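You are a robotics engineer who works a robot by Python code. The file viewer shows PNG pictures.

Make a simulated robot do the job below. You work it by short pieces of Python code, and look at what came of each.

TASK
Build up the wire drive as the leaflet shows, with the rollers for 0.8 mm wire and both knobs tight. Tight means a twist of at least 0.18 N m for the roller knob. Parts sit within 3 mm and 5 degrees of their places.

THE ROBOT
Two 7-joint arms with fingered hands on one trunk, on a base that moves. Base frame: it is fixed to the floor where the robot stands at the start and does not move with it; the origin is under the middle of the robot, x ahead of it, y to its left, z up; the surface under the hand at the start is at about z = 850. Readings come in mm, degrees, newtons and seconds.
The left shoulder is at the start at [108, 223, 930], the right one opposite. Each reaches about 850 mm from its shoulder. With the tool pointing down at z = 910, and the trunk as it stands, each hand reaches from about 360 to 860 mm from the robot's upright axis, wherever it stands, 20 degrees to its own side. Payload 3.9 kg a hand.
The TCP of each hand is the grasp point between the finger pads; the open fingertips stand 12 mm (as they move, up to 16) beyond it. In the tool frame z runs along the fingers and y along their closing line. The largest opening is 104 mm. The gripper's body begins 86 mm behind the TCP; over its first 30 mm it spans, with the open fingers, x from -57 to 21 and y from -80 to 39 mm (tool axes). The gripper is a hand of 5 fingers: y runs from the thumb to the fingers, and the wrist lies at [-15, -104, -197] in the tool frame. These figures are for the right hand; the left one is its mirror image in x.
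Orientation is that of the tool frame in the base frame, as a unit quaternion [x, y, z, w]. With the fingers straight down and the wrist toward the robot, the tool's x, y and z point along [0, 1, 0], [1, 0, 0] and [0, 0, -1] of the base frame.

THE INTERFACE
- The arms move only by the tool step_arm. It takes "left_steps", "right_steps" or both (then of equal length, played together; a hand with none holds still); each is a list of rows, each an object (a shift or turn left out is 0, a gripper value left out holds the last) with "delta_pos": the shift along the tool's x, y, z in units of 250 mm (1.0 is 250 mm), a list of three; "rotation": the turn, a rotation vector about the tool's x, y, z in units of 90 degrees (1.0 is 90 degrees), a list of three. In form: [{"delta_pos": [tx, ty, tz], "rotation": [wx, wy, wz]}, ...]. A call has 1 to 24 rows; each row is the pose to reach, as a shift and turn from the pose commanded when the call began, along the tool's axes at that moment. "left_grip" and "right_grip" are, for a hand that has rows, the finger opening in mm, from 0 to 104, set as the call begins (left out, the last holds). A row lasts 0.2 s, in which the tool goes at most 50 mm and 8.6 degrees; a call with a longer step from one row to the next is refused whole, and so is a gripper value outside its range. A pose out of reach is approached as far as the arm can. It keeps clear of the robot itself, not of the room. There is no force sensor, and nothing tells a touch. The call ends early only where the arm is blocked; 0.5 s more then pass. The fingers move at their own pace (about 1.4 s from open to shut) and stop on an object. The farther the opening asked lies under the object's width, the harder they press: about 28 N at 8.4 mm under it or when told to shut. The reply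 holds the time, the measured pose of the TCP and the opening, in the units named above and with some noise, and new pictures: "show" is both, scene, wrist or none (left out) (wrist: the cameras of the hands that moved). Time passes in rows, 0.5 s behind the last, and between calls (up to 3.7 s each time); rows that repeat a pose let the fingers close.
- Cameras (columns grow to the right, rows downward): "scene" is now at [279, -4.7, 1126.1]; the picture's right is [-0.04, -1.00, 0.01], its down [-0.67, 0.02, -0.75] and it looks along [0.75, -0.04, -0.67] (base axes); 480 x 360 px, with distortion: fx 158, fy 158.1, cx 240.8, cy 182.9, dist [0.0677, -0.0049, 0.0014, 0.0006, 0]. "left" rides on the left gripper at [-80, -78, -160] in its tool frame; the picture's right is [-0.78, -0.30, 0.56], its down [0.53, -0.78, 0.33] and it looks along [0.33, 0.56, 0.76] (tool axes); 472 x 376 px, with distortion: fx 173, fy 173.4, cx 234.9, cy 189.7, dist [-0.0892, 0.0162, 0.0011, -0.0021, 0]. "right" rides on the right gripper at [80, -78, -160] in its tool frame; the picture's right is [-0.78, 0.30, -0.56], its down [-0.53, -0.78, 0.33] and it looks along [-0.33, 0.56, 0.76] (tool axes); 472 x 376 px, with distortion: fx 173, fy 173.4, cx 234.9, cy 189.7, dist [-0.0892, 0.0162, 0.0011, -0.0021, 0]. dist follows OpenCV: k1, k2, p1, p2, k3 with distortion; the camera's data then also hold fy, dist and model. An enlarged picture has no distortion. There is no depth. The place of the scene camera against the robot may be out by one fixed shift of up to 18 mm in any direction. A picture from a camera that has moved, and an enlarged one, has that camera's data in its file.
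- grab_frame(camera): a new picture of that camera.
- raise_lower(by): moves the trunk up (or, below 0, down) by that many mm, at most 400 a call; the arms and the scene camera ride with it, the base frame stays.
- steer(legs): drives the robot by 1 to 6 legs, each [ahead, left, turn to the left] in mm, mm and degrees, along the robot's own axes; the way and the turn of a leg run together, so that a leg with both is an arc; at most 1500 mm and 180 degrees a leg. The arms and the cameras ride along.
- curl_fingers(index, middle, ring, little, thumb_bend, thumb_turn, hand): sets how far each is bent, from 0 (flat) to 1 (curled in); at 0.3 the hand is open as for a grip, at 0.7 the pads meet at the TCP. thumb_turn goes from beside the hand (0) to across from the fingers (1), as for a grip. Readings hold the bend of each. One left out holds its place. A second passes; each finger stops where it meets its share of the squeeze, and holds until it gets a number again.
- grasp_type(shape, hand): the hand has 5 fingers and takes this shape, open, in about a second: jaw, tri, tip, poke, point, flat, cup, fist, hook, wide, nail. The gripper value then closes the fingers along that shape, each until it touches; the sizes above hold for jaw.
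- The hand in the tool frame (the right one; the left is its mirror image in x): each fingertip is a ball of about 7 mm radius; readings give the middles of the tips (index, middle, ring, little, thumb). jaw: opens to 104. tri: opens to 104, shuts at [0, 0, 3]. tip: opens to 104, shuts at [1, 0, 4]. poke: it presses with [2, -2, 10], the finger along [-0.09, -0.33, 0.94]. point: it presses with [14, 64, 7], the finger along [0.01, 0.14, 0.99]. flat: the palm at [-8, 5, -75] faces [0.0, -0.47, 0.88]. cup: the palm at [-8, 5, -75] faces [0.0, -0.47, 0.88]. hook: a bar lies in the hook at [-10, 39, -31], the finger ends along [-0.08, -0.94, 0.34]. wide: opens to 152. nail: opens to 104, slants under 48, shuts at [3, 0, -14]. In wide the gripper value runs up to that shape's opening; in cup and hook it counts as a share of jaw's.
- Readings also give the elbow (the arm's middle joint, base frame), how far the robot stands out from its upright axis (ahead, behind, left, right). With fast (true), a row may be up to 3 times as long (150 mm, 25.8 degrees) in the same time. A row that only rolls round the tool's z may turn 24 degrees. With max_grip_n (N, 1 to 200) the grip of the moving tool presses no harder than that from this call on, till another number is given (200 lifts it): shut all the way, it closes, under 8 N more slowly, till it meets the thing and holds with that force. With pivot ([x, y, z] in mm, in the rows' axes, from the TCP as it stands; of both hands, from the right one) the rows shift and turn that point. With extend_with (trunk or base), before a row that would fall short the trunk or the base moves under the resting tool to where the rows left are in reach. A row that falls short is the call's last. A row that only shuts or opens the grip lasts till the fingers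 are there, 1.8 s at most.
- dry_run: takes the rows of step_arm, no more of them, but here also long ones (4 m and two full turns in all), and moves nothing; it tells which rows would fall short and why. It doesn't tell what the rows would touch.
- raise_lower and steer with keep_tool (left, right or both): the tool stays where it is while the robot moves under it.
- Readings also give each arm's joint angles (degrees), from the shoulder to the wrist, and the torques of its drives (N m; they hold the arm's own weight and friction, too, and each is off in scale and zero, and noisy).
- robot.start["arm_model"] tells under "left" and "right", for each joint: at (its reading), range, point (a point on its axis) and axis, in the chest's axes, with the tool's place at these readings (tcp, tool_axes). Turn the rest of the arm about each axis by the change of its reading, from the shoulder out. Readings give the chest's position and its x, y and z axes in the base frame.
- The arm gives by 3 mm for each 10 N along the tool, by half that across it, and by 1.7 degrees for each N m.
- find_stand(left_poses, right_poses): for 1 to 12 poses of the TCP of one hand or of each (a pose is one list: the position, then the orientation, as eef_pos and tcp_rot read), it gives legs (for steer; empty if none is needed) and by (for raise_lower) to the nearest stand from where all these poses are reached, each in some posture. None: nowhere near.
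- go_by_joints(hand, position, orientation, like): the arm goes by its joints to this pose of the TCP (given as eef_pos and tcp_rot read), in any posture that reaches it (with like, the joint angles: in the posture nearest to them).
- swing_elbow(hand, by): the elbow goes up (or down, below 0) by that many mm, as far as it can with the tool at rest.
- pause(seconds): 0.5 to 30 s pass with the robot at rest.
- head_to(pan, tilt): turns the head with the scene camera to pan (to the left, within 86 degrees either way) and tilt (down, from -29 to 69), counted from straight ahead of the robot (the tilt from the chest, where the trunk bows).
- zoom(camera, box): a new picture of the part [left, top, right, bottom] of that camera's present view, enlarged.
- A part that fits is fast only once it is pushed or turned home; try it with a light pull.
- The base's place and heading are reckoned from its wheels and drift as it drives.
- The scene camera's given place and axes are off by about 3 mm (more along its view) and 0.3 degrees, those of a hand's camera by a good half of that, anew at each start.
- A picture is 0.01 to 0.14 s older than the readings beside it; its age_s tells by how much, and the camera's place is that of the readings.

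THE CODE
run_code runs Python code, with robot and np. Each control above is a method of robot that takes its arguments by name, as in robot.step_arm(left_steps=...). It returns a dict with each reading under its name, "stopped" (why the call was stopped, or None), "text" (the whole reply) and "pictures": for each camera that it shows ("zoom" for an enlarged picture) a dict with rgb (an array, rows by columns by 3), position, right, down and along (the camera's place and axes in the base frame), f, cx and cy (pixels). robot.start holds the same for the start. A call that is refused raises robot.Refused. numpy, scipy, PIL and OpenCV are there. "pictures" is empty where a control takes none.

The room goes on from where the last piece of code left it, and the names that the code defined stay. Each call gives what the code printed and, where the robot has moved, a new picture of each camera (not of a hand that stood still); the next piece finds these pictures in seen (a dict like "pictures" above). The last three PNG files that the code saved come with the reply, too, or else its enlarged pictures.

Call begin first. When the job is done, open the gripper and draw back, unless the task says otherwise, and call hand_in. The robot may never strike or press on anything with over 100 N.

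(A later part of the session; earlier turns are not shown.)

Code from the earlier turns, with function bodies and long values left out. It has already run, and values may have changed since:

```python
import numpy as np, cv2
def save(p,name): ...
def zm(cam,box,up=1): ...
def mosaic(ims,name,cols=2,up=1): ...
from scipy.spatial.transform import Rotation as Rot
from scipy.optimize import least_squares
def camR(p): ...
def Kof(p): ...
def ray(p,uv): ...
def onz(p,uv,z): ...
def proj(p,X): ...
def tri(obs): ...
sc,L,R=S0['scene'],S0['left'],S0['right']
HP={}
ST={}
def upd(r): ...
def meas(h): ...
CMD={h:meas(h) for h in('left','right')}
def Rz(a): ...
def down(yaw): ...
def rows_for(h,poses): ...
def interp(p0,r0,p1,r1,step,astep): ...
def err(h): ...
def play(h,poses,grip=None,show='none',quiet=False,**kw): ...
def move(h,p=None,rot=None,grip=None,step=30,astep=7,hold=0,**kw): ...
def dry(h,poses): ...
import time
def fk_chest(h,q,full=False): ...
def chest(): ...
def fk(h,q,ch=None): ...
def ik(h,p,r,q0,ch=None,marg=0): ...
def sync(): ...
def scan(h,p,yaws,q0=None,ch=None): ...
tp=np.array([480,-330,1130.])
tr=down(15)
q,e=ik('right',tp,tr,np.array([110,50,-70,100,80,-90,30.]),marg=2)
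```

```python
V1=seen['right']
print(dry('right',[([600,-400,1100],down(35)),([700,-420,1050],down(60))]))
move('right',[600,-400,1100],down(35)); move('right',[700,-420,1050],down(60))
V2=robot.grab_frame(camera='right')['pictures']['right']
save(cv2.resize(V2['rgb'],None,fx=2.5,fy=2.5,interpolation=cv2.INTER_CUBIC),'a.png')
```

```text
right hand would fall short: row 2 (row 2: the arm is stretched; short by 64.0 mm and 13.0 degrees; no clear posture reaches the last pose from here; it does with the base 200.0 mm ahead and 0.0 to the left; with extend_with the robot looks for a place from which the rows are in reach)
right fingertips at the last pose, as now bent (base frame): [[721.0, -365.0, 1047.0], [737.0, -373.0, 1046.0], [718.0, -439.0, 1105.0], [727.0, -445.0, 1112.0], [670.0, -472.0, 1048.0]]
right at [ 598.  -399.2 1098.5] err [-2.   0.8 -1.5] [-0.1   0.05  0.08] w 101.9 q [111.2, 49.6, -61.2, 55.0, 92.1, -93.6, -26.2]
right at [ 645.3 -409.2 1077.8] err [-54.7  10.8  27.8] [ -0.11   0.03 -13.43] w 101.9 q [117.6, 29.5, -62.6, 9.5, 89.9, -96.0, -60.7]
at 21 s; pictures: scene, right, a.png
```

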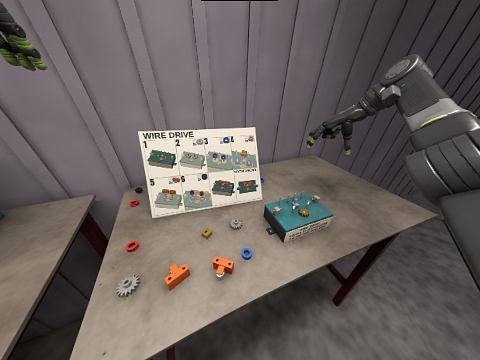

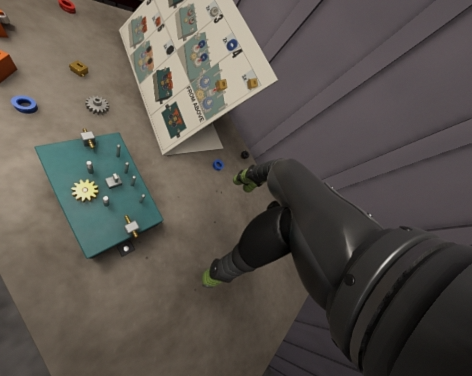

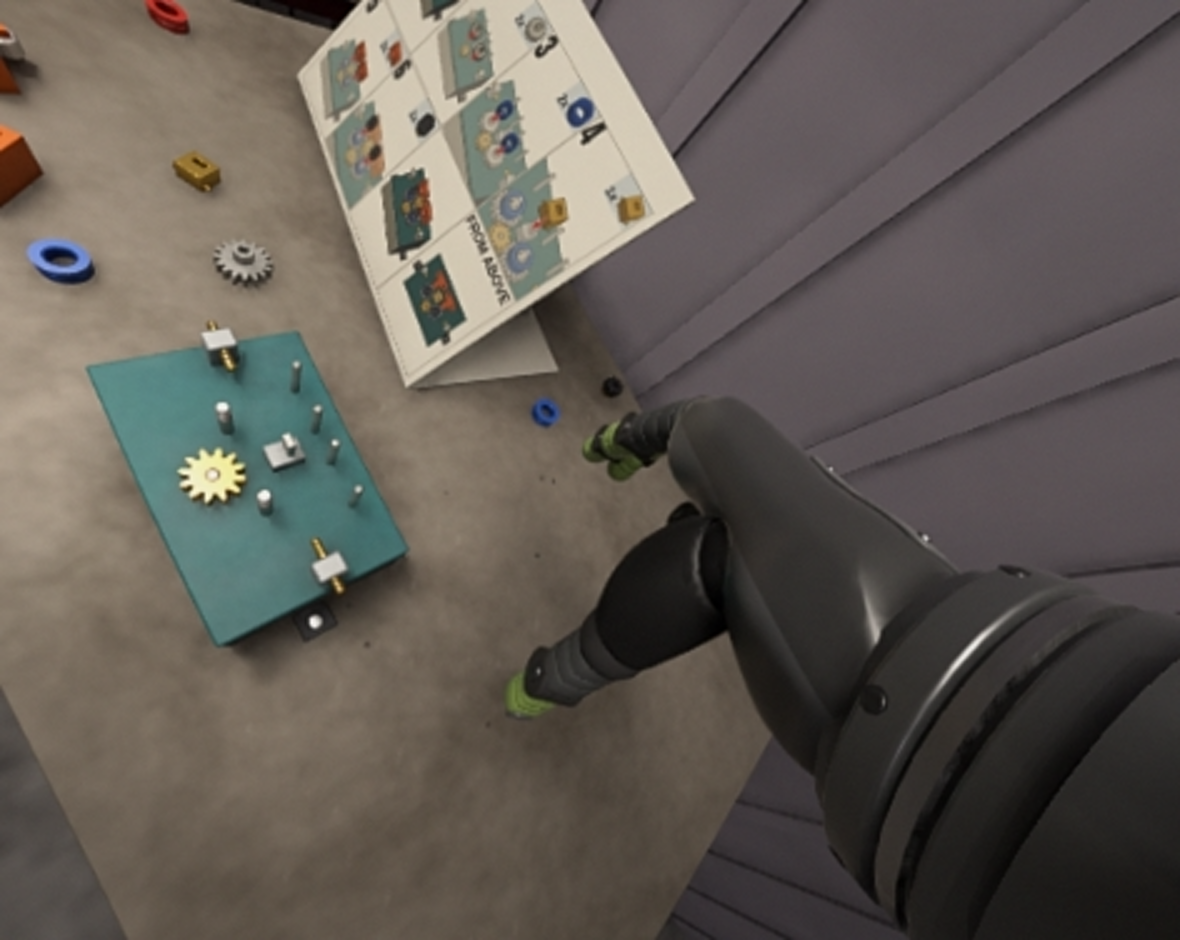

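```python
sync()
def play(h,poses,grip=None,show='none',quiet=False,**kw):
    r=None
    for i in range(0,len(poses),24):
        ch=poses[i:i+24]
        a={h+'_steps':rows_for(h,ch)}
        if grip is not None: a[h+'_grip']=float(grip)
        if show!='none' and i+24>=len(poses): a['show']=show
        r=upd(robot.step_arm(**a,**kw))
        CMD[h]=ch[-1]
        extra=[l for l in r['text'].split('\n') if l.split(':')[0] not in ST]
        if extra: print('NOTE',extra)
        if r['stopped'] or np.linalg.norm(err(h)[0])>12:
            print('STOPPED',r['stopped'],err(h)); CMD[h]=meas(h); raise RuntimeError('stopped')
    if not quiet:
        e=err(h); print(h,'at',meas(h)[0],'err',e[0],e[1],'w',ST[h+'_width'],'q',ST[h+'_joint angles'])
    return r
print('blue2',tri([(V1,(220.5,149)),(V2,(545/2.5,411/2.5)),(R,(223,146))]))
print('knob2',tri([(V1,(232.5,129.5)),(V2,(611/2.5,386/2.5))]))
print('foot',onz(V2,(556/2.5,372/2.5),850),onz(V2,(408/2.5,386/2.5),850))
print('top right',tri([(V1,(261,76)),(V2,(694/2.5,199/2.5)),(R,(261,77))]))
print('back edge',onz(V2,(620/2.5,368/2.5),850),onz(V2,(575/2.5,295/2.5),850))
move('right',[560,-350,1060],down(30))
```

```text
blue2 (array([ 817.26, -242.99,  854.99]), array([2.36, 1.68, 1.03]))
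knob2 (array([ 920.33, -219.24,  868.54]), array([0.96, 0.96]))
foot [ 857.45 -187.68  850.  ] [ 673.18 -202.07  850.  ]
top right (array([ 819.81, -191.75, 1114.2 ]), array([1.18, 0.57, 0.7 ]))
back edge [ 971.07 -180.9   850.  ] [937.24 -62.92 850.  ]
right at [ 559.4 -349.9 1056. ] err [-0.6  0.1 -4. ] [-0.14  0.21 -0.16] w 101.9 q [104.1, 59.1, -61.4, 82.3, 92.1, -86.7, -5.4]
at 22 s; pictures: scene, right
```

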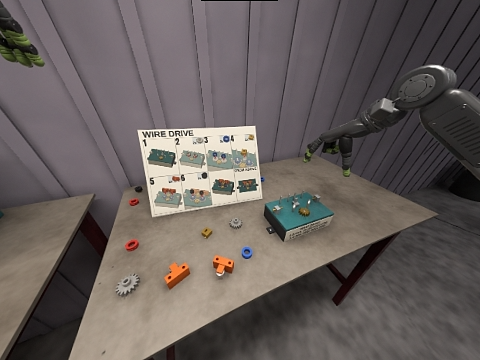

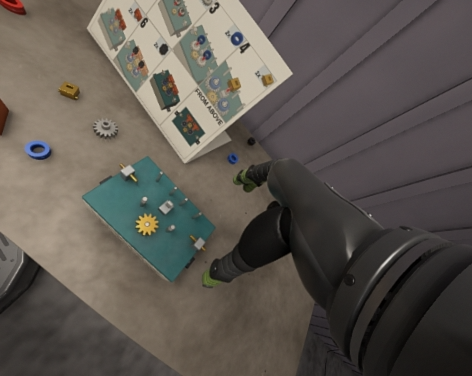

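```python
sync()
t=dry('right',[([480,-330,1030],down(60)),([450,-330,1020],down(110))]); print(t)
if 'every row' in t:
    move('right',[480,-330,1030],down(60)); move('right',[450,-330,1020],down(110))
    V3=robot.grab_frame(camera='right')['pictures']['right']
    save(cv2.resize(V3['rgb'],None,fx=2.5,fy=2.5,interpolation=cv2.INTER_CUBIC),'a.png')
p=HP[(0,60)]
for z in(200,300): print('base front',onz(p,(235,202),z))
print('legs',onz(p,(530/1.5,243/1.5),0),onz(p,(320/1.5,293/1.5),0),onz(p,(280/1.5,325/1.5),0))
```

```text
every row is in reach
right fingertips at the last pose, as now bent (base frame): [[423.0, -278.0, 1020.0], [439.0, -271.0, 1019.0], [477.0, -329.0, 1078.0], [487.0, -325.0, 1085.0], [471.0, -386.0, 1020.0]]
right at [ 478.7 -330.  1032.9] err [-1.3  0.   2.9] [ 0.33 -0.09 -0.13] w 101.9 q [96.1, 66.9, -55.4, 91.9, 110.5, -90.3, -29.2]
right at [ 449.9 -329.7 1022.3] err [-0.1  0.3  2.3] [ 0.25 -0.07  0.28] w 101.9 q [98.2, 57.8, -59.2, 78.9, 124.5, -113.7, -71.8]
base front [266.1   32.55 200.  ]
base front [261.35  28.85 300.  ]
legs [ 553.2  -768.52    0.  ] [320.64 187.74   0.  ] [180.36 358.19   0.  ]
at 26 s; pictures: scene, right, a.png
```

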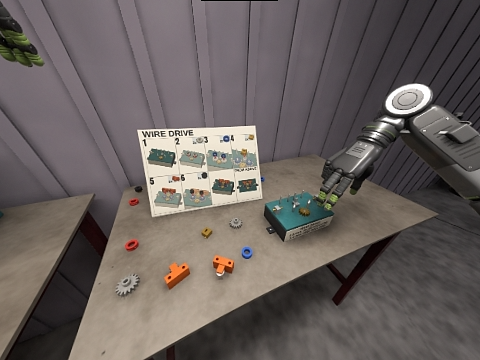

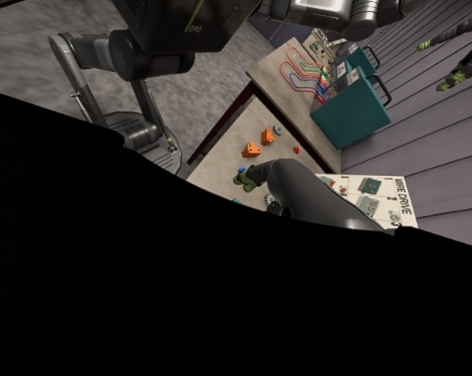

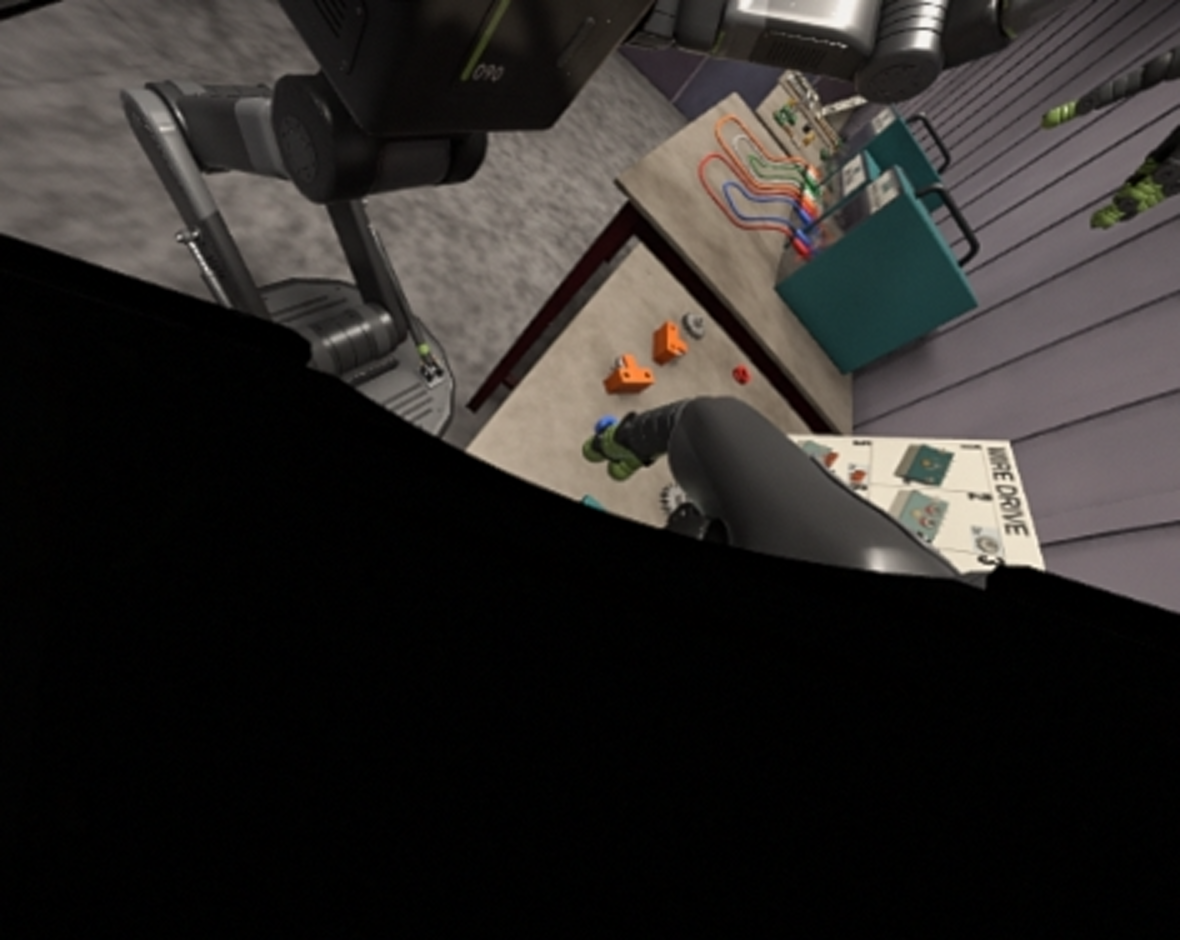

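```python
for z in (750,800,850,900,950):
    print(z,onz(V3,(550/2.5,128/2.5),z),onz(V3,(372/2.5,135/2.5),z),onz(V3,(400/2.5,185/2.5),z))
move('right',[480,-330,1030],down(30),quiet=True)
def pose(p,r): return list(map(float,p))+r.as_quat().tolist()
for yaw in (0,30,60):
    r=robot.find_stand(right_poses=[pose([920,-219,866],down(yaw)),pose([920,-219,950],down(yaw)),pose([817,-243,858],down(yaw))]); print(yaw,r['text'])
r=robot.find_stand(left_poses=[pose([791,303,866],down(-10)),pose([791,303,950],down(-10))]); print(r['text'])
```

```text
750 [-76.47 427.36 750.  ] [-74.82  16.11 750.  ] [ 12.44  -3.49 750.  ]
800 [-20.73 327.38 800.  ] [-19.27 -35.99 800.  ] [ 57.82 -53.31 800.  ]
850 [ 35.   227.41 850.  ] [ 36.27 -88.08 850.  ] [ 103.21 -103.12  850.  ]
900 [ 90.74 127.44 900.  ] [  91.81 -140.18  900.  ] [ 148.59 -152.94  900.  ]
950 [146.47  27.47 950.  ] [ 147.36 -192.28  950.  ] [ 193.98 -202.75  950.  ]
0 legs: [[225.0, -150.0, 0.0], [0.0, 0.0, 15.0]]
by: 0.0
30 legs: [[225.0, -150.0, 0.0], [0.0, 0.0, 15.0]]
by: 0.0
60 legs: [[300.0, -225.0, 0.0], [0.0, 0.0, 15.0]]
by: 0.0
legs: [[225.0, -150.0, 0.0]]
by: 0.0
at 29 s; pictures: scene, right
```

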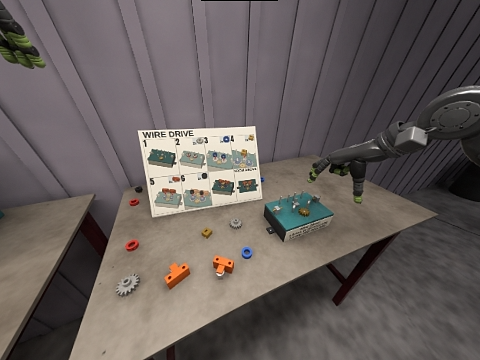

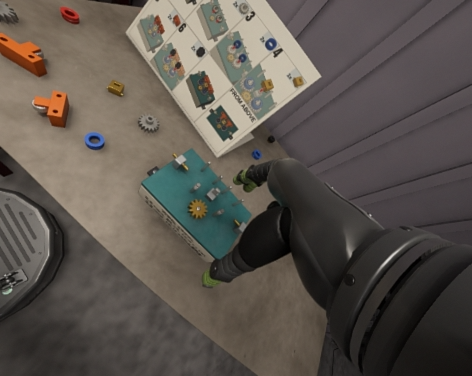

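```python
move('right',[420,-340,1100],down(20),quiet=True)
r=upd(robot.steer(legs=[[0,-175,0],[190,0,0],[0,0,16]])); print(r['text']); sync()
```

```text
t: 33.9
left_eef_pos: [624.5, 221.8, 1280.1]
left_tcp_rot: [0.602, 0.798, -0.001, 0.0]
left_width: 103.8
left_shape: jaw
left_bend: [0.3, 0.3, 0.3, 0.3, 0.3, 0.97]
left_fingertips: [[-5.9, 57.7, 2.6], [11.2, 59.8, 3.5], [28.2, 60.0, 0.2], [43.1, 57.6, -19.0], [-0.2, -58.7, 1.6]]
left_joint angles: [129.9, 33.0, -56.9, 65.0, 71.9, -114.8, 26.8]
left_joint torques: [21.84, -1.9, 2.98, -0.48, -0.32, 0.66, -0.02]
left_elbow: [360.4, 277.6, 1225.5]
right_eef_pos: [689.5, -386.1, 1102.6]
right_tcp_rot: [0.454, 0.891, 0.005, -0.001]
right_width: 101.9
right_shape: tri
right_bend: [0.31, 0.3, 0.95, 0.96, 0.3, 0.97]
right_fingertips: [[9.1, 58.1, 3.3], [-9.0, 58.3, 4.4], [-26.2, -8.1, -55.1], [-36.7, -8.1, -62.4], [0.7, -60.2, 2.1]]
right_joint angles: [110.3, 74.6, -56.9, 109.8, 97.8, -94.8, 18.5]
right_joint torques: [6.58, -1.68, 5.24, -1.57, -0.09, 0.68, -0.08]
right_elbow: [483.2, -647.2, 1098.1]
trunk travel left (down, up): [-191.0, 201.0]
robot x, y, heading: [190.1, -174.5, 15.8]
stands out: [601.0, 418.0, 463.0, 607.0]
chest position: [203.7, -172.0, 1073.5]
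chest axes: [[0.9516, 0.2707, -0.1455], [-0.2735, 0.9619, 0.0012], [0.1402, 0.0386, 0.9894]]
head pan, tilt: [-9.9, 25.1]
at 34 s; pictures: scene, right, left
```

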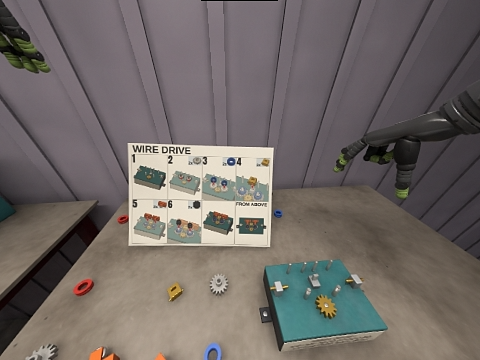

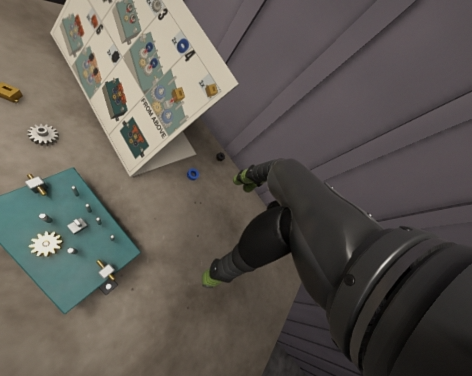

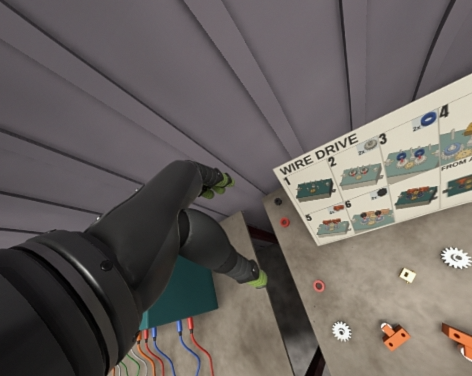

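```python
CORR={'left':np.zeros(6),'right':np.zeros(6),'scene':np.zeros(6)}
def corr(p,cam=None,c=None):
    cam=cam or p['cam']; c=CORR[cam] if c is None else c
    raw=p.get('raw',p); Rm=camR(raw)
    q=dict(p); q['raw']=raw; q['cam']=cam
    q['position']=np.array(raw['position'])+Rm@c[:3]
    R2=Rm@Rot.from_rotvec(np.radians(c[3:6])).as_matrix()
    q['right'],q['down'],q['along']=R2.T
    return q
FR={}
def grab(cam):
    r=robot.grab_frame(camera=cam); FR[cam]=corr(r['pictures'][cam],cam); return FR[cam]
def look(cam,X,mag=6,fresh=True):
    p=grab(cam) if fresh or cam not in FR else FR[cam]
    H,W=p['rgb'].shape[:2]; u,v=proj(p,X); w=W/mag/2; h=H/mag/2
    u=np.clip(u,w,W-w); v=np.clip(v,h,H-h)
    z=robot.zoom(camera=cam,box=[float(u-w),float(v-h),float(u+w),float(v+h)])['pictures']['zoom']
    return corr(z,cam)
for i in range(4):
    r=robot.grab_frame(camera='right'); p=r['pictures']['right']; print(p['position'],p['along'],p['right']*100,list(r.keys()))
a=look('right',[880,-230,860],4); b=look('scene',[880,-230,900],4); c=look('left',[790,300,860],4); d=look('right',[1000,-300,900],1.5)
print(a['f'],a['cx'],a['cy'],a['rgb'].shape)
mosaic([a,b,c,d],'a.png',2,1.5)
```

```text
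[ 578.9 -367.2 1262.3] [ 0.65  0.06 -0.76] [ 69.46 -45.89  55.41] ['stopped', 'text', 'taken', 'pictures']
[ 578.9 -367.2 1262.3] [ 0.65  0.06 -0.76] [ 69.46 -45.89  55.41] ['stopped', 'text', 'taken', 'pictures']
[ 578.9 -367.2 1262.3] [ 0.65  0.06 -0.76] [ 69.46 -45.89  55.41] ['stopped', 'text', 'taken', 'pictures']
[ 578.9 -367.2 1262.3] [ 0.65  0.06 -0.76] [ 69.46 -45.89  55.41] ['stopped', 'text', 'taken', 'pictures']
670.2 340.8 296.6 (376, 472, 3)
at 34 s; pictures: a.png
```

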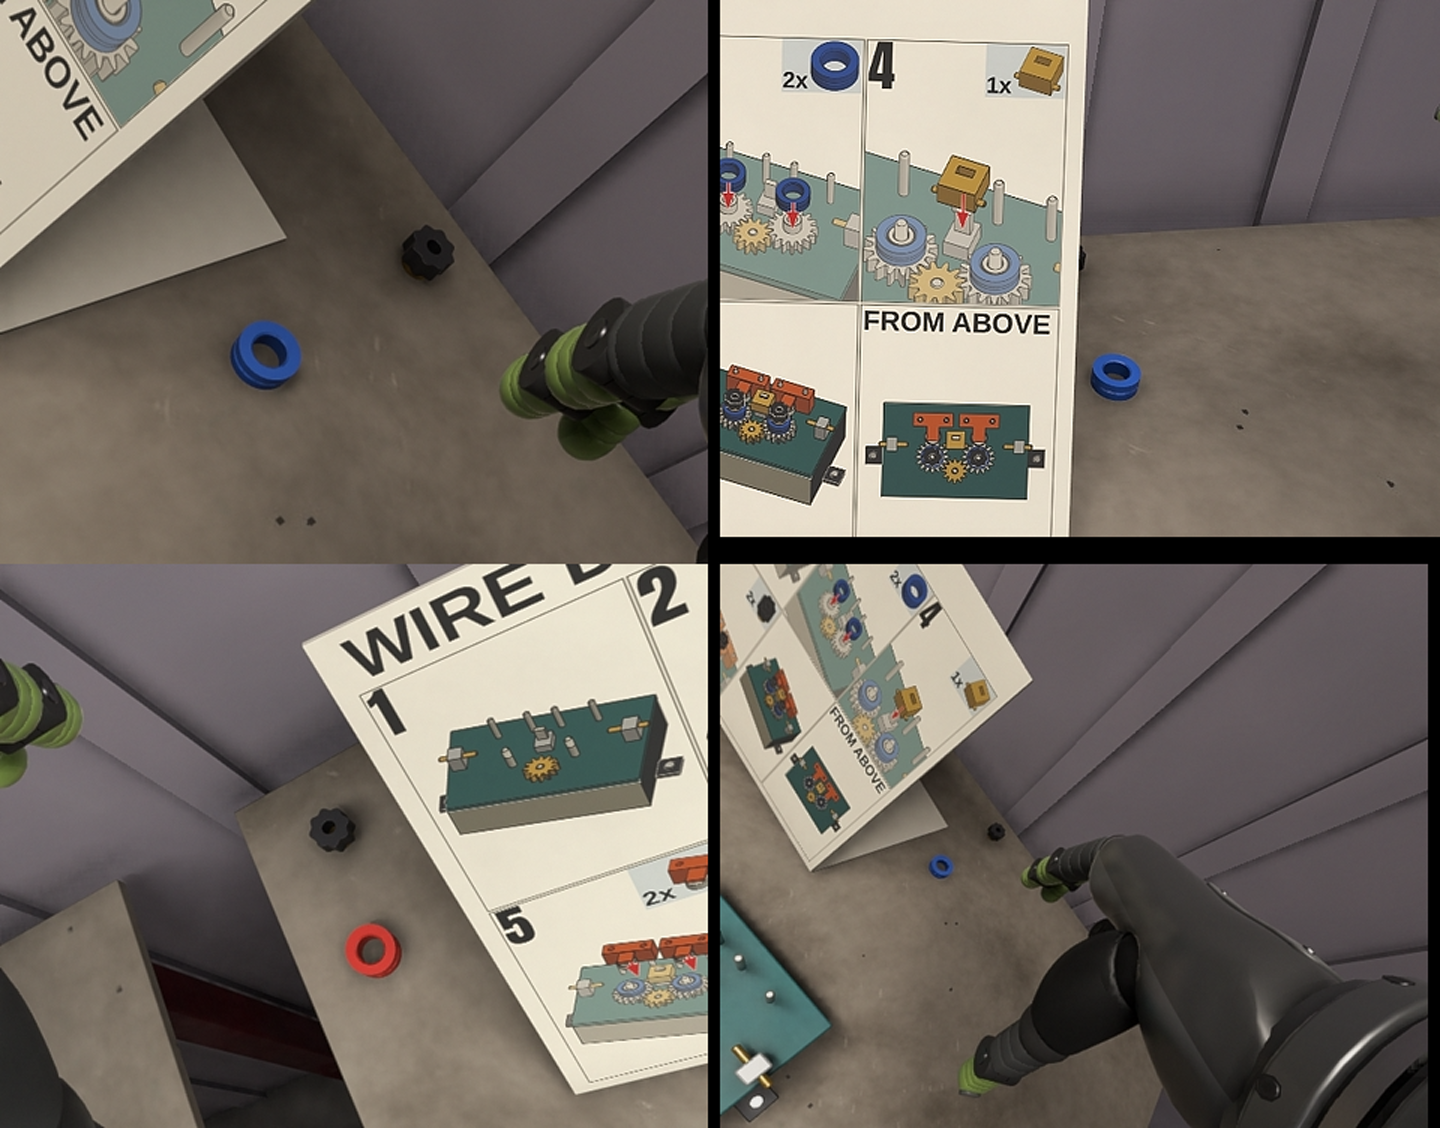

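```python
def plan_int(obs):
    A=np.zeros((2,2));bb=np.zeros(2)
    for p,uv in obs:
        v=ray(p,uv)[:2];v/=np.linalg.norm(v);M=np.eye(2)-np.outer(v,v);A+=M;bb+=M@p['position'][:2]
    return np.linalg.solve(A,bb)
nrm=np.array([np.cos(np.radians(13.6)),np.sin(np.radians(13.6))])
for ua,ub in [((447,203),(538,225)),((490,262),(572,222))]:
    X=plan_int([(a,np.array(ua)/1.5),(b,np.array(ub)/1.5)]); print(X,X@nrm)
for ua in [(447,203),(490,262),(310,20),(660,490)]:
    X=onz(a,np.array(ua)/1.5,850); print('edge',X,X[:2]@nrm)
X=onz(a,np.array((433,246))/1.5,876); print('knob',X,X[:2]@nrm)
print(tri([(a,np.array((267,348))/1.5),(b,np.array((396,369))/1.5)]))
print('foot',onz(a,np.array((286,238))/1.5,850),onz(a,np.array((0,331))/1.5,850))
print('specks',tri([(a,np.array((280,521))/1.5),(b,np.array((520,427))/1.5)]),tri([(a,np.array((311,521))/1.5),(b,np.array((524,412))/1.5)]))
```

```text
[ 755.98 -287.48] 667.1801397600988
[ 762.12 -305.1 ] 669.0066977224915
edge [ 971.31 -190.55  850.  ] 899.267163461634
edge [ 979.92 -231.27  850.  ] 898.0644516303726
edge [942.71 -66.76 850.  ] 900.5839391463471
edge [1016.98 -393.85  850.  ] 895.853060311363
knob [ 923.28 -223.27  876.  ] 844.8949588369155
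(array([ 809.19, -249.01,  876.64]), array([2.56, 2.56]))
foot [ 860.87 -190.78  850.  ] [ 714.49 -204.1   850.  ]
specks (array([ 782.95, -321.7 ,  864.21]), array([1.96, 1.96])) (array([ 796.99, -327.05,  863.03]), array([1.95, 1.95]))
at 34 s; pictures: none, as the robot has not moved
```

```python
def tilt(ax,ay): return Rot.from_rotvec(np.radians([ax,ay,0]))
def go(h,p=None,rot=None,**kw):
    p=CMD[h][0] if p is None else np.array(p,float); rot=CMD[h][1] if rot is None else rot
    t=dry(h,[(p,rot)])
    if 'every row is in reach' not in t: print('NOT MOVED:',t.split('\n')[0]); return False
    move(h,p,rot,**kw); return True
def inview(p,X,m=20):
    Xc=(np.array(X)-p['position'])@camR(p)
    if Xc[2]<=0 or abs(Xc[0]/Xc[2])>1.7 or abs(Xc[1]/Xc[2])>1.3: return False
    u,v=proj(p,X);H,W=p['rgb'].shape[:2]; return m<u<W-m and m<v<H-m
CAL=[]
LP=[[700,-110,930],[690,100,930],[770,-110,1050],[750,110,1050]]
def collect(cam):
    p=grab(cam); v={'cam':cam,'full':p,'lf':[],'base':[]}
    for X in LP:
        if inview(p,X): v['lf'].append(look(cam,X,3.5,False))
    if inview(p,[540,-295,920]):
        v['base']=[look(cam,[540,-295,920],2.5,False),look(cam,[530,-295,925],5,False)]
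    CAL.append(v); return v
views=[([620,-330,1050],down(10)),([620,-330,1020],down(45)),([630,-330,1030],down(80)),([660,-420,1040],tilt(15,0)*down(60)),([640,-330,1100],tilt(0,-25)*down(25)),([580,-300,1030],down(-25)),([590,-150,1030],down(20)),([570,-60,1040],tilt(-10,-15)*down(50)),([580,-250,1020],down(60))]
for p,r in views:
    if go('right',p,r,quiet=True):
        upd(robot.pause(seconds=0.5)); v=collect('right'); print(err('right'),len(v['lf']),len(v['base']),ST['right_joint angles'])
mosaic([v['full'] for v in CAL],'a.png',3,1)
```

```text
(array([-1.8,  2.1, -1.5]), array([-0.06, -0.25,  0.14])) 2 2 [111.5, 69.7, -59.5, 134.9, 88.0, -104.5, 67.2]
(array([-0.1,  2.9, -0.3]), array([ 0.11, -0.04,  0.08])) 3 2 [100.5, 80.7, -57.2, 131.3, 98.9, -81.7, 24.7]
(array([-1.6,  1.5, -0.8]), array([ 0.1 , -0.12, -0.1 ])) 4 2 [97.1, 76.8, -57.0, 117.1, 117.5, -83.0, -17.7]
(array([-1. ,  3.9,  0.7]), array([-0.37,  0.02, -0.14])) 4 2 [91.5, 95.8, -56.6, 110.3, 127.5, -71.7, -22.9]
(array([ 0.2,  2.6, -1. ]), array([-0.1 , -0.12, -0.09])) 3 2 [102.1, 75.0, -44.7, 142.2, 74.8, -92.9, 48.9]
(array([-0.6,  0.1,  0.4]), array([-0.35, -0.09,  0.09])) 1 2 [135.5, 52.0, -88.6, 139.2, 97.2, -114.7, 121.4]
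(array([-1.1,  3.4, -2.1]), array([-0.41,  0.01, -0.05])) 4 2 [132.2, 37.8, -89.3, 129.4, 87.2, -88.3, 88.1]
(array([-1.8,  2.4, -1.7]), array([-0.29,  0.27,  0.17])) 4 0 [132.8, 20.4, -88.7, 121.3, 82.2, -83.8, 63.8]
(array([-1.4,  2.6, -1.6]), array([-0.17, -0.19, -0.02])) 4 2 [121.4, 69.5, -79.4, 134.6, 103.0, -73.0, 26.1]
at 56 s; pictures: scene, right, a.png
```

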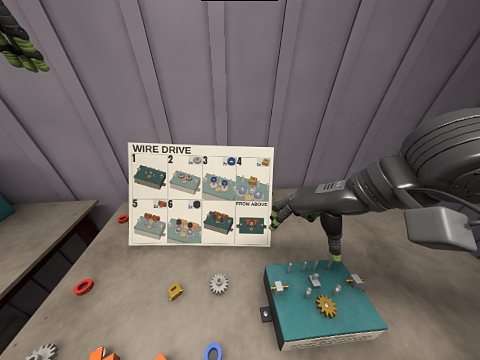

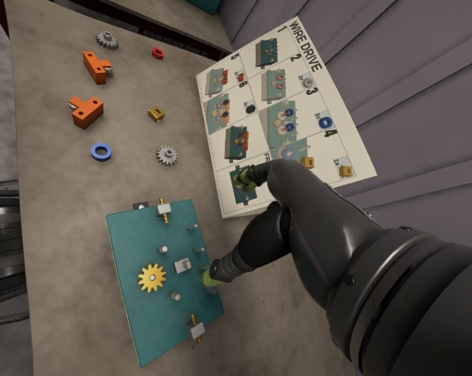

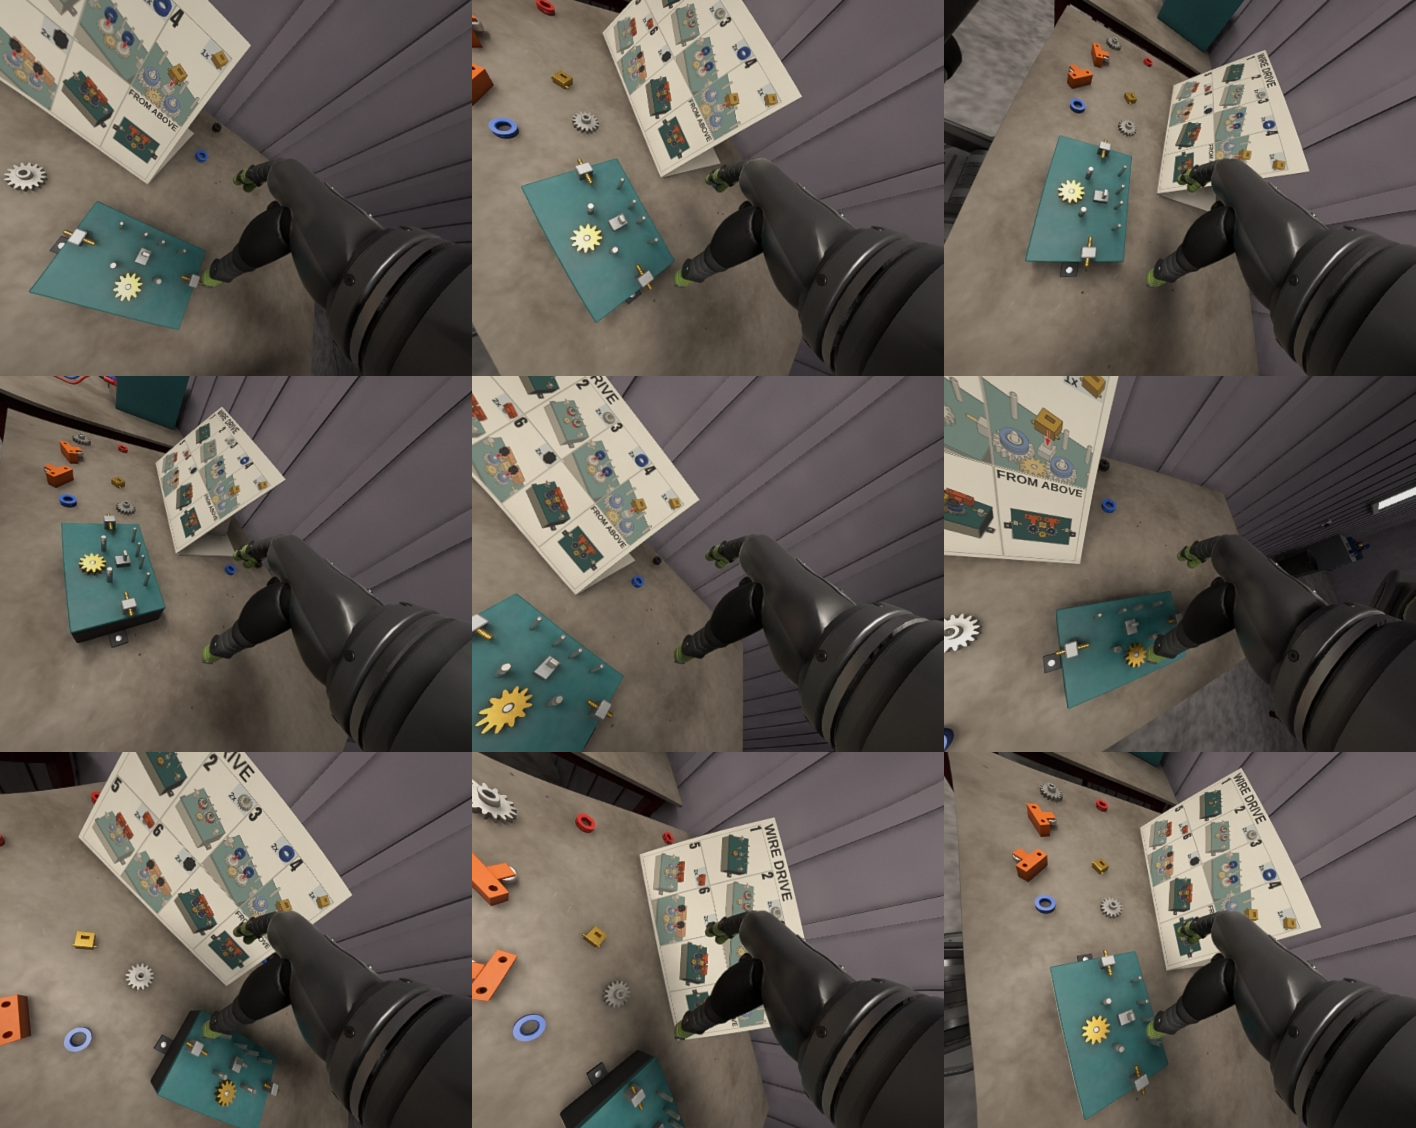

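```python
go('right',[620,-400,1100],down(40),quiet=True)
r=upd(robot.grasp_type(shape='tri',hand='left')); sync()
for p,r in [([580,180,1150],down(10)),([580,150,1050],down(-20)),([560,80,1020],down(-50)),([560,30,1040],tilt(0,-20)*down(-15)),([600,200,1020],tilt(-15,0)*down(-40)),([520,-20,1020],down(-70)),([640,260,1040],down(-30))]:
    if go('left',p,r,quiet=True):
        upd(robot.pause(seconds=0.5)); v=collect('left'); print(err('left'),len(v['lf']),len(v['base']),ST['left_joint angles'])
for pan,tl in [(-10,25),(-25,45),(10,35),(-35,30),(-20,40)]:
    upd(robot.head_to(pan=pan,tilt=tl)); upd(robot.pause(seconds=0.5)); v=collect('scene'); print(len(v['lf']),len(v['base']))
mosaic([v['full'] for v in CAL[9:]],'a.png',4,0.8)
```

```text
(array([-0.9,  2.7,  2.8]), array([ 0.1 , -0.24,  0.07])) 4 0 [123.5, 52.5, -68.5, 103.1, 88.0, -100.7, 44.6]
(array([-1.7,  4.3,  1.3]), array([-0.09, -0.07, -0.11])) 4 0 [108.0, 60.5, -67.4, 112.5, 95.1, -81.4, 19.3]
(array([-2. ,  2.9,  0.5]), array([-0.11, -0.04, -0.23])) 4 2 [101.9, 55.6, -65.8, 114.5, 106.5, -76.7, -3.5]
(array([-0.8,  3.8,  0.5]), array([-0.18, -0.34, -0.22])) 4 0 [108.8, 53.9, -69.2, 140.2, 66.6, -76.4, 57.9]
(array([0. , 5.1, 0.3]), array([-0.33, -0.07, -0.22])) 4 2 [97.4, 64.6, -66.2, 93.3, 120.0, -74.2, -21.2]
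(array([-1. ,  1.7, -0.1]), array([ 0.02, -0.11, -0.08])) 4 2 [104.8, 44.3, -67.0, 119.6, 112.5, -74.3, -6.1]
(array([-1.5,  3.7,  1.2]), array([-0.1 , -0.06, -0.41])) 3 0 [106.4, 57.7, -70.1, 83.7, 103.2, -81.8, -17.0]
4 2
4 2
4 2
4 2
4 2
at 85 s; pictures: scene, right, left, a.png
```

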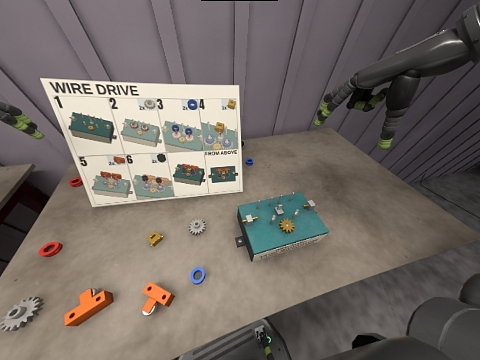

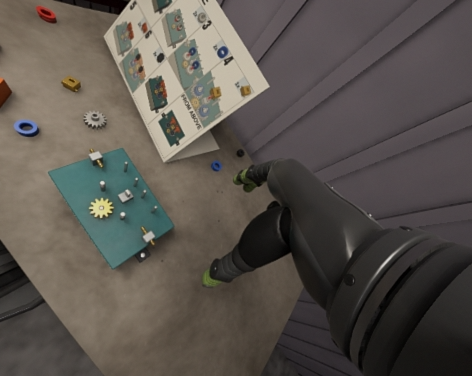

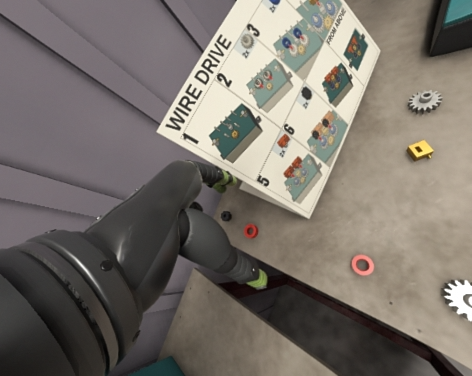

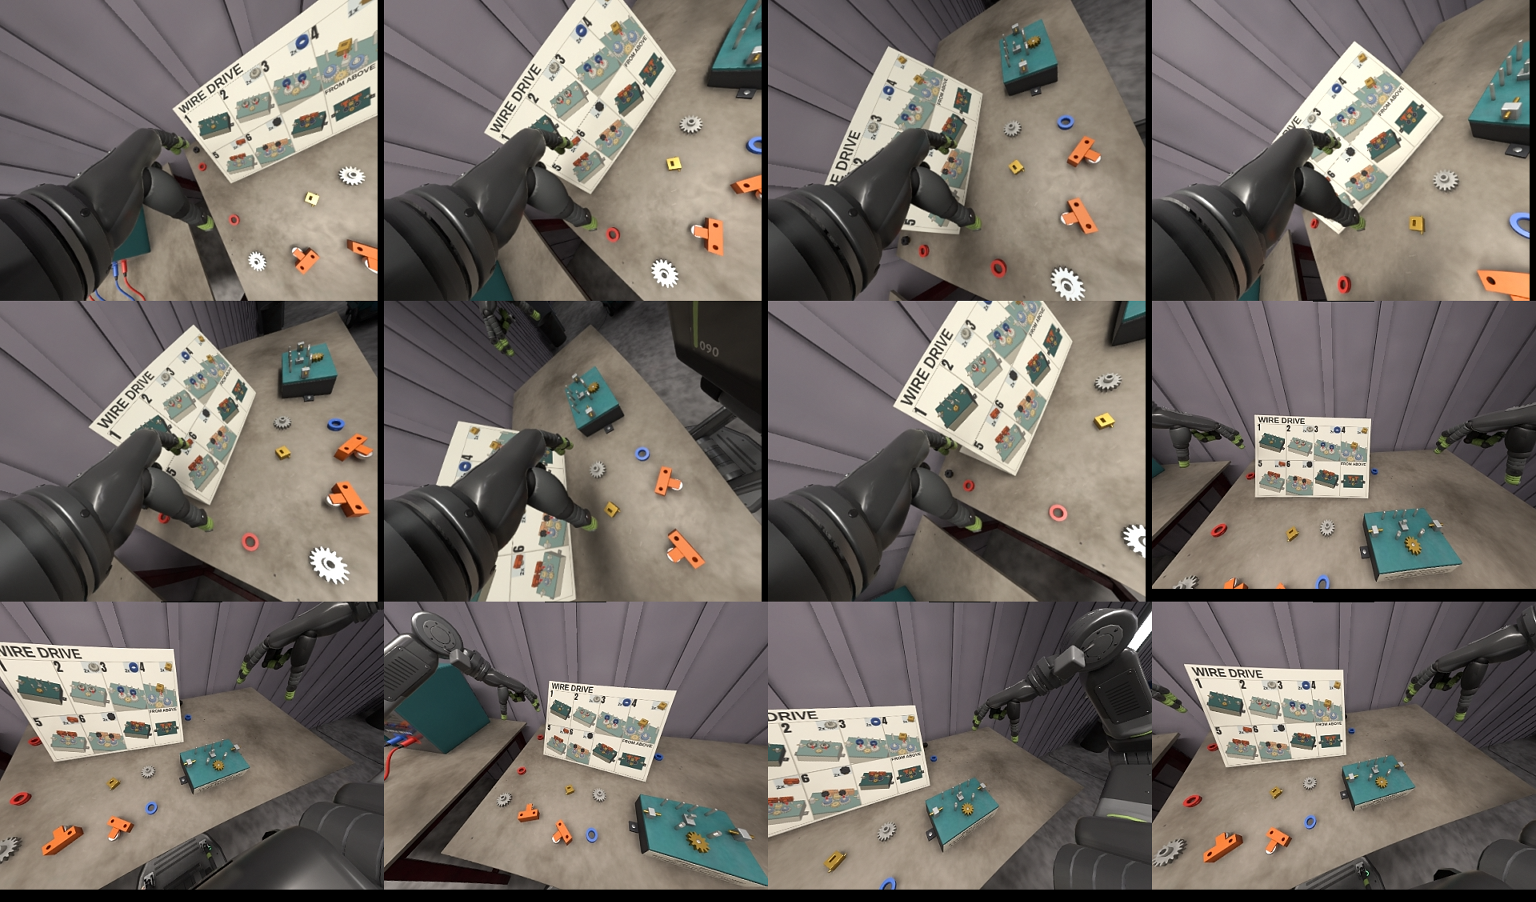

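```python
def rect(p,O,U,V,w,h,s):
    # image of the plane O+U*x+V*y, x in 0..w, y in 0..h, s px per mm
    xs,ys=np.meshgrid(np.arange(int(w*s))/s,np.arange(int(h*s))/s)
    X=np.array(O)[None,None]+xs[...,None]*U+ys[...,None]*V
    Xc=(X-p['position'])@camR(p)
    x=Xc[...,0]/Xc[...,2];y=Xc[...,1]/Xc[...,2]
    if 'dist' in p:
        k1,k2,p1,p2,k3=p['dist'];r2=x*x+y*y;g=1+k1*r2+k2*r2*r2+k3*r2**3
        x,y=x*g+2*p1*x*y+p2*(r2+2*x*x),y*g+p1*(r2+2*y*y)+2*p2*x*y
    u=(x*p['f']+p['cx']).astype(np.float32);v=(y*p.get('fy',p['f'])+p['cy']).astype(np.float32)
    H,W=p['rgb'].shape[:2]
    m=(u>1)&(u<W-2)&(v>1)&(v<H-2)&(Xc[...,2]>0)
    im=cv2.remap(p['rgb'],u,v,cv2.INTER_CUBIC); im[~m]=0
    return im,m
tl=np.array([778,222,1114.]);tr_=np.array([822,-192,1114.]);br=np.array([673,-204,850.])
LU=(tr_-tl)/np.linalg.norm(tr_-tl);LV=br-tr_;LV-=LU*(LV@LU);LV/=np.linalg.norm(LV);LO=tl-LU*20-LV*20
s=1.5
def subpk(res):
    _,mx,_,(x,y)=cv2.minMaxLoc(res)
    if not(0<x<res.shape[1]-1 and 0<y<res.shape[0]-1): return None,mx
    dx=(res[y,x-1]-res[y,x+1])/(2*(res[y,x-1]-2*res[y,x]+res[y,x+1]));dy=(res[y-1,x]-res[y+1,x])/(2*(res[y-1,x]-2*res[y,x]+res[y+1,x]))
    return np.array([x+dx,y+dy]),mx
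def gray(im,sg=1.0): return cv2.GaussianBlur(cv2.cvtColor(im,cv2.COLOR_RGB2GRAY).astype(np.float32),(0,0),sg)
def match_all(LO,LU,LV,srch):
    ref=np.zeros((int(345*s),int(460*s),3),np.uint8)
    for z in CAL[16]['lf']:
        im,m=rect(corr(z),LO,LU,LV,460,345,s); ref[m]=im[m]
    g0=gray(ref,1.3)
    pts=cv2.goodFeaturesToTrack(g0,90,0.05,28,blockSize=21).reshape(-1,2).astype(int)
    hw=21
    pts=[q for q in pts if 20*s+hw+6<q[0]<436*s-hw-6 and 20*s+hw+6<q[1]<322*s-hw-6]
    obs=[]
    for vi,v in enumerate(CAL):
        for z in v['lf']:
            z=corr(z); im,m=rect(z,LO,LU,LV,460,345,s); g=gray(im)
            for k,(x,y) in enumerate(pts):
                x0,y0=max(x-hw-srch,0),max(y-hw-srch,0)
                res=cv2.matchTemplate(g[y0:y+hw+srch+1,x0:x+hw+srch+1],g0[y-hw:y+hw+1,x-hw:x+hw+1],cv2.TM_CCOEFF_NORMED)
                pk,mx=subpk(res)
                if pk is None or mx<0.9: continue
                c=pk+[x0+hw,y0+hw]; ci=c.round().astype(int)
                if not m[ci[1]-hw:ci[1]+hw+1,ci[0]-hw:ci[0]+hw+1].all(): continue
                X=LO+LU*c[0]/s+LV*c[1]/s; d=(X-z['position'])@camR(z)
                obs.append((vi,k,d/np.linalg.norm(d)))
    return ref,pts,obs
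ref,pts,obs=match_all(LO,LU,LV,30)
print(len(pts),len(obs),np.bincount([o[0] for o in obs]))
for x,y in pts: cv2.circle(ref,(int(x),int(y)),3,(255,0,0),-1)
save(ref,'a.png')
```

```text
67 1846 [ 29  79 163 214  57   9  64  48 102  85  75  48  58 107  18  57 157 102 151 100 123]
at 85 s; pictures: a.png
```

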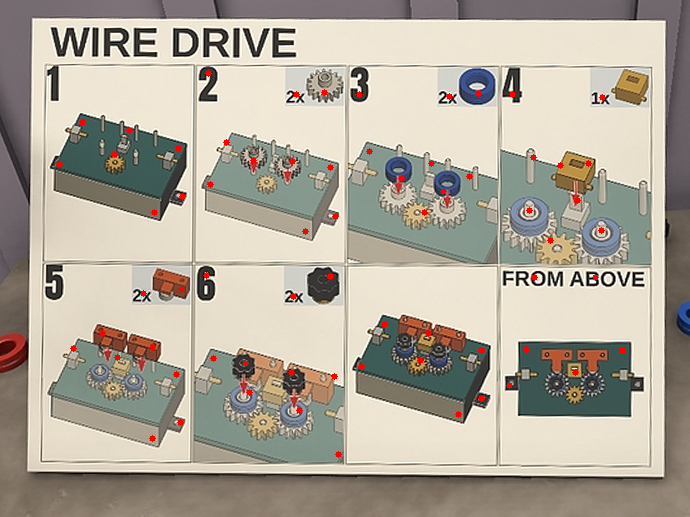

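```python
SSH=np.zeros(3)  # scene camera's fixed shift (base axes, at this heading)
def corr(p,cam=None,c=None):
    cam=cam or p['cam']; c=CORR[cam] if c is None else c
    raw=p.get('raw',p); Rm=camR(raw)
    q=dict(p); q['raw']=raw; q['cam']=cam
    q['position']=np.array(raw['position'])+Rm@c[:3]+(SSH if cam=='scene' else 0)
    R2=Rm@Rot.from_rotvec(np.radians(c[3:6])).as_matrix()
    q['right'],q['down'],q['along']=R2.T
    return q
from scipy.sparse import lil_matrix
def BA(obs,P0,sp=0.3,sr=0.04):
    nv=len(CAL);npt=len(P0);cams=['left','right','scene']
    vi=np.array([o[0] for o in obs]);pk=np.array([o[1] for o in obs]);D=np.array([o[2] for o in obs])
    Pv=np.array([v['full']['raw']['position'] for v in CAL]);Rv=np.array([camR(v['full']['raw']) for v in CAL]);ci=np.array([cams.index(v['cam']) for v in CAL])
    def un(x): return x[:18].reshape(3,6),x[18:21],x[21:21+6*nv].reshape(nv,6),x[21+6*nv:].reshape(npt,3)
    def f(x):
        C,sh,N,P=un(x); T=C[ci]+N
        pos=Pv+np.einsum('nij,nj->ni',Rv,T[:,:3])+(ci==2)[:,None]*sh
        Rr=Rv@Rot.from_rotvec(np.radians(T[:,3:])).as_matrix()
        d=np.einsum('ni,nij->nj',P[pk]-pos[vi],Rr[vi]); d/=np.linalg.norm(d,axis=1)[:,None]
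        e=(d-D)/0.0005
        e=e/np.sqrt(np.sqrt(1+(e**2).sum(1)/4))[:,None]
        return np.r_[e.ravel(),(C/np.array([3,3,3,.4,.4,.4])).ravel(),sh/12,(N/np.array([sp]*3+[sr]*3)).ravel(),((P-P0)/50).ravel()]
    x0=np.r_[np.zeros(21+6*nv),P0.ravel()]
    so=least_squares(f,x0,method='lm',max_nfev=30*len(x0))
    C,sh,N,P=un(so.x); cov=np.linalg.inv(so.jac.T@so.jac); sd=np.sqrt(np.diag(cov))
    print('rms',np.sqrt(np.mean(so.fun[:3*len(obs)]**2)*1.5)*0.0005); print(C,sh); print(sd[:18].reshape(3,6),sd[18:21]); print('view noise',N.std(0))
    return C,sh,N,P
P0=np.array([LO+LU*x/s+LV*y/s for x,y in pts])
t0=time.time(); C,sh,N,P=BA(obs,P0); print(time.time()-t0); print(N)
c0=P.mean(0);n0=np.linalg.svd(P-c0)[2][2];print('plane rms',((P-c0)@n0).std(),n0)
```

```text
rms 0.0002564321694338061
[[ 0.34 -2.15 -0.87  0.    0.01  0.12]
 [ 0.62 -0.17 -1.05  0.07  0.1  -0.12]
 [ 0.95 -0.07  3.74 -0.03  0.03  0.02]] [-6.32  2.49 -4.01]
[[0.41 0.35 0.47 0.04 0.03 0.03]
 [0.38 0.32 0.45 0.03 0.03 0.03]
 [0.6  1.04 0.89 0.04 0.04 0.03]] [0.7  0.71 1.38]
view noise [0.41 0.31 0.24 0.03 0.03 0.03]
13.127956867218018
[[ 0.52  0.1  -0.71  0.02 -0.01  0.02]
 [-0.17 -0.12  0.26 -0.01  0.    0.01]
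 [ 0.51  0.52  0.   -0.02  0.03  0.  ]
 [-0.31 -0.73  0.33 -0.02  0.    0.03]
 [-0.05  0.32  0.52 -0.03  0.    0.02]
 [ 0.26  0.28 -0.07 -0.02  0.01 -0.02]
 [-0.19 -0.09 -0.1   0.03 -0.04 -0.01]
 [-0.43 -0.2  -0.23  0.02 -0.03 -0.08]
 [-0.14 -0.07 -0.01  0.03  0.03  0.03]
 [ 0.57  0.39 -0.07 -0.11  0.02 -0.03]
 [ 0.62 -0.62 -0.19  0.04  0.04  0.03]
 [ 0.5  -0.02  0.13 -0.    0.05  0.02]
 [ 0.13 -0.37 -0.07  0.04  0.01  0.03]
 [-0.87  0.54  0.34  0.04 -0.03 -0.  ]
 [-0.05 -0.07 -0.03  0.01 -0.02 -0.01]
 [-0.9   0.12 -0.12 -0.02 -0.07 -0.04]
 [ 0.03 -0.02  0.01  0.   -0.   -0.  ]
 [ 0.01  0.03 -0.04 -0.01 -0.    0.  ]
 [-0.04 -0.05  0.02  0.   -0.01 -0.01]
 [ 0.06  0.02  0.08  0.    0.    0.01]
 [-0.05  0.01 -0.03  0.    0.01  0.  ]]
plane rms 0.05248161526584227 [ 0.86  0.08 -0.5 ]
at 85 s; pictures: none, as the robot has not moved
```

```python
CORR['left'],CORR['right'],CORR['scene']=C; SSH=sh.copy(); LEAF=(P.copy(),c0.copy(),n0.copy())
def cv_(i,z): return corr(z,c=CORR[CAL[i]['cam']]+N[i])
def show(ims,name,cols=2,up=1.5,grid=True):
    out=[]
    for im in ims:
        im=im['rgb'] if isinstance(im,dict) else im
        im=cv2.resize(im,None,fx=up,fy=up,interpolation=cv2.INTER_CUBIC)
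        out.append(im)
    mosaic(out,name,cols,1)
show([CAL[i]['base'][1] for i in (1,3,6,20)],'a.png')
show([CAL[i]['base'][1] for i in (0,2,13,14)],'b.png')
```

```text
at 85 s; pictures: a.png, b.png
```

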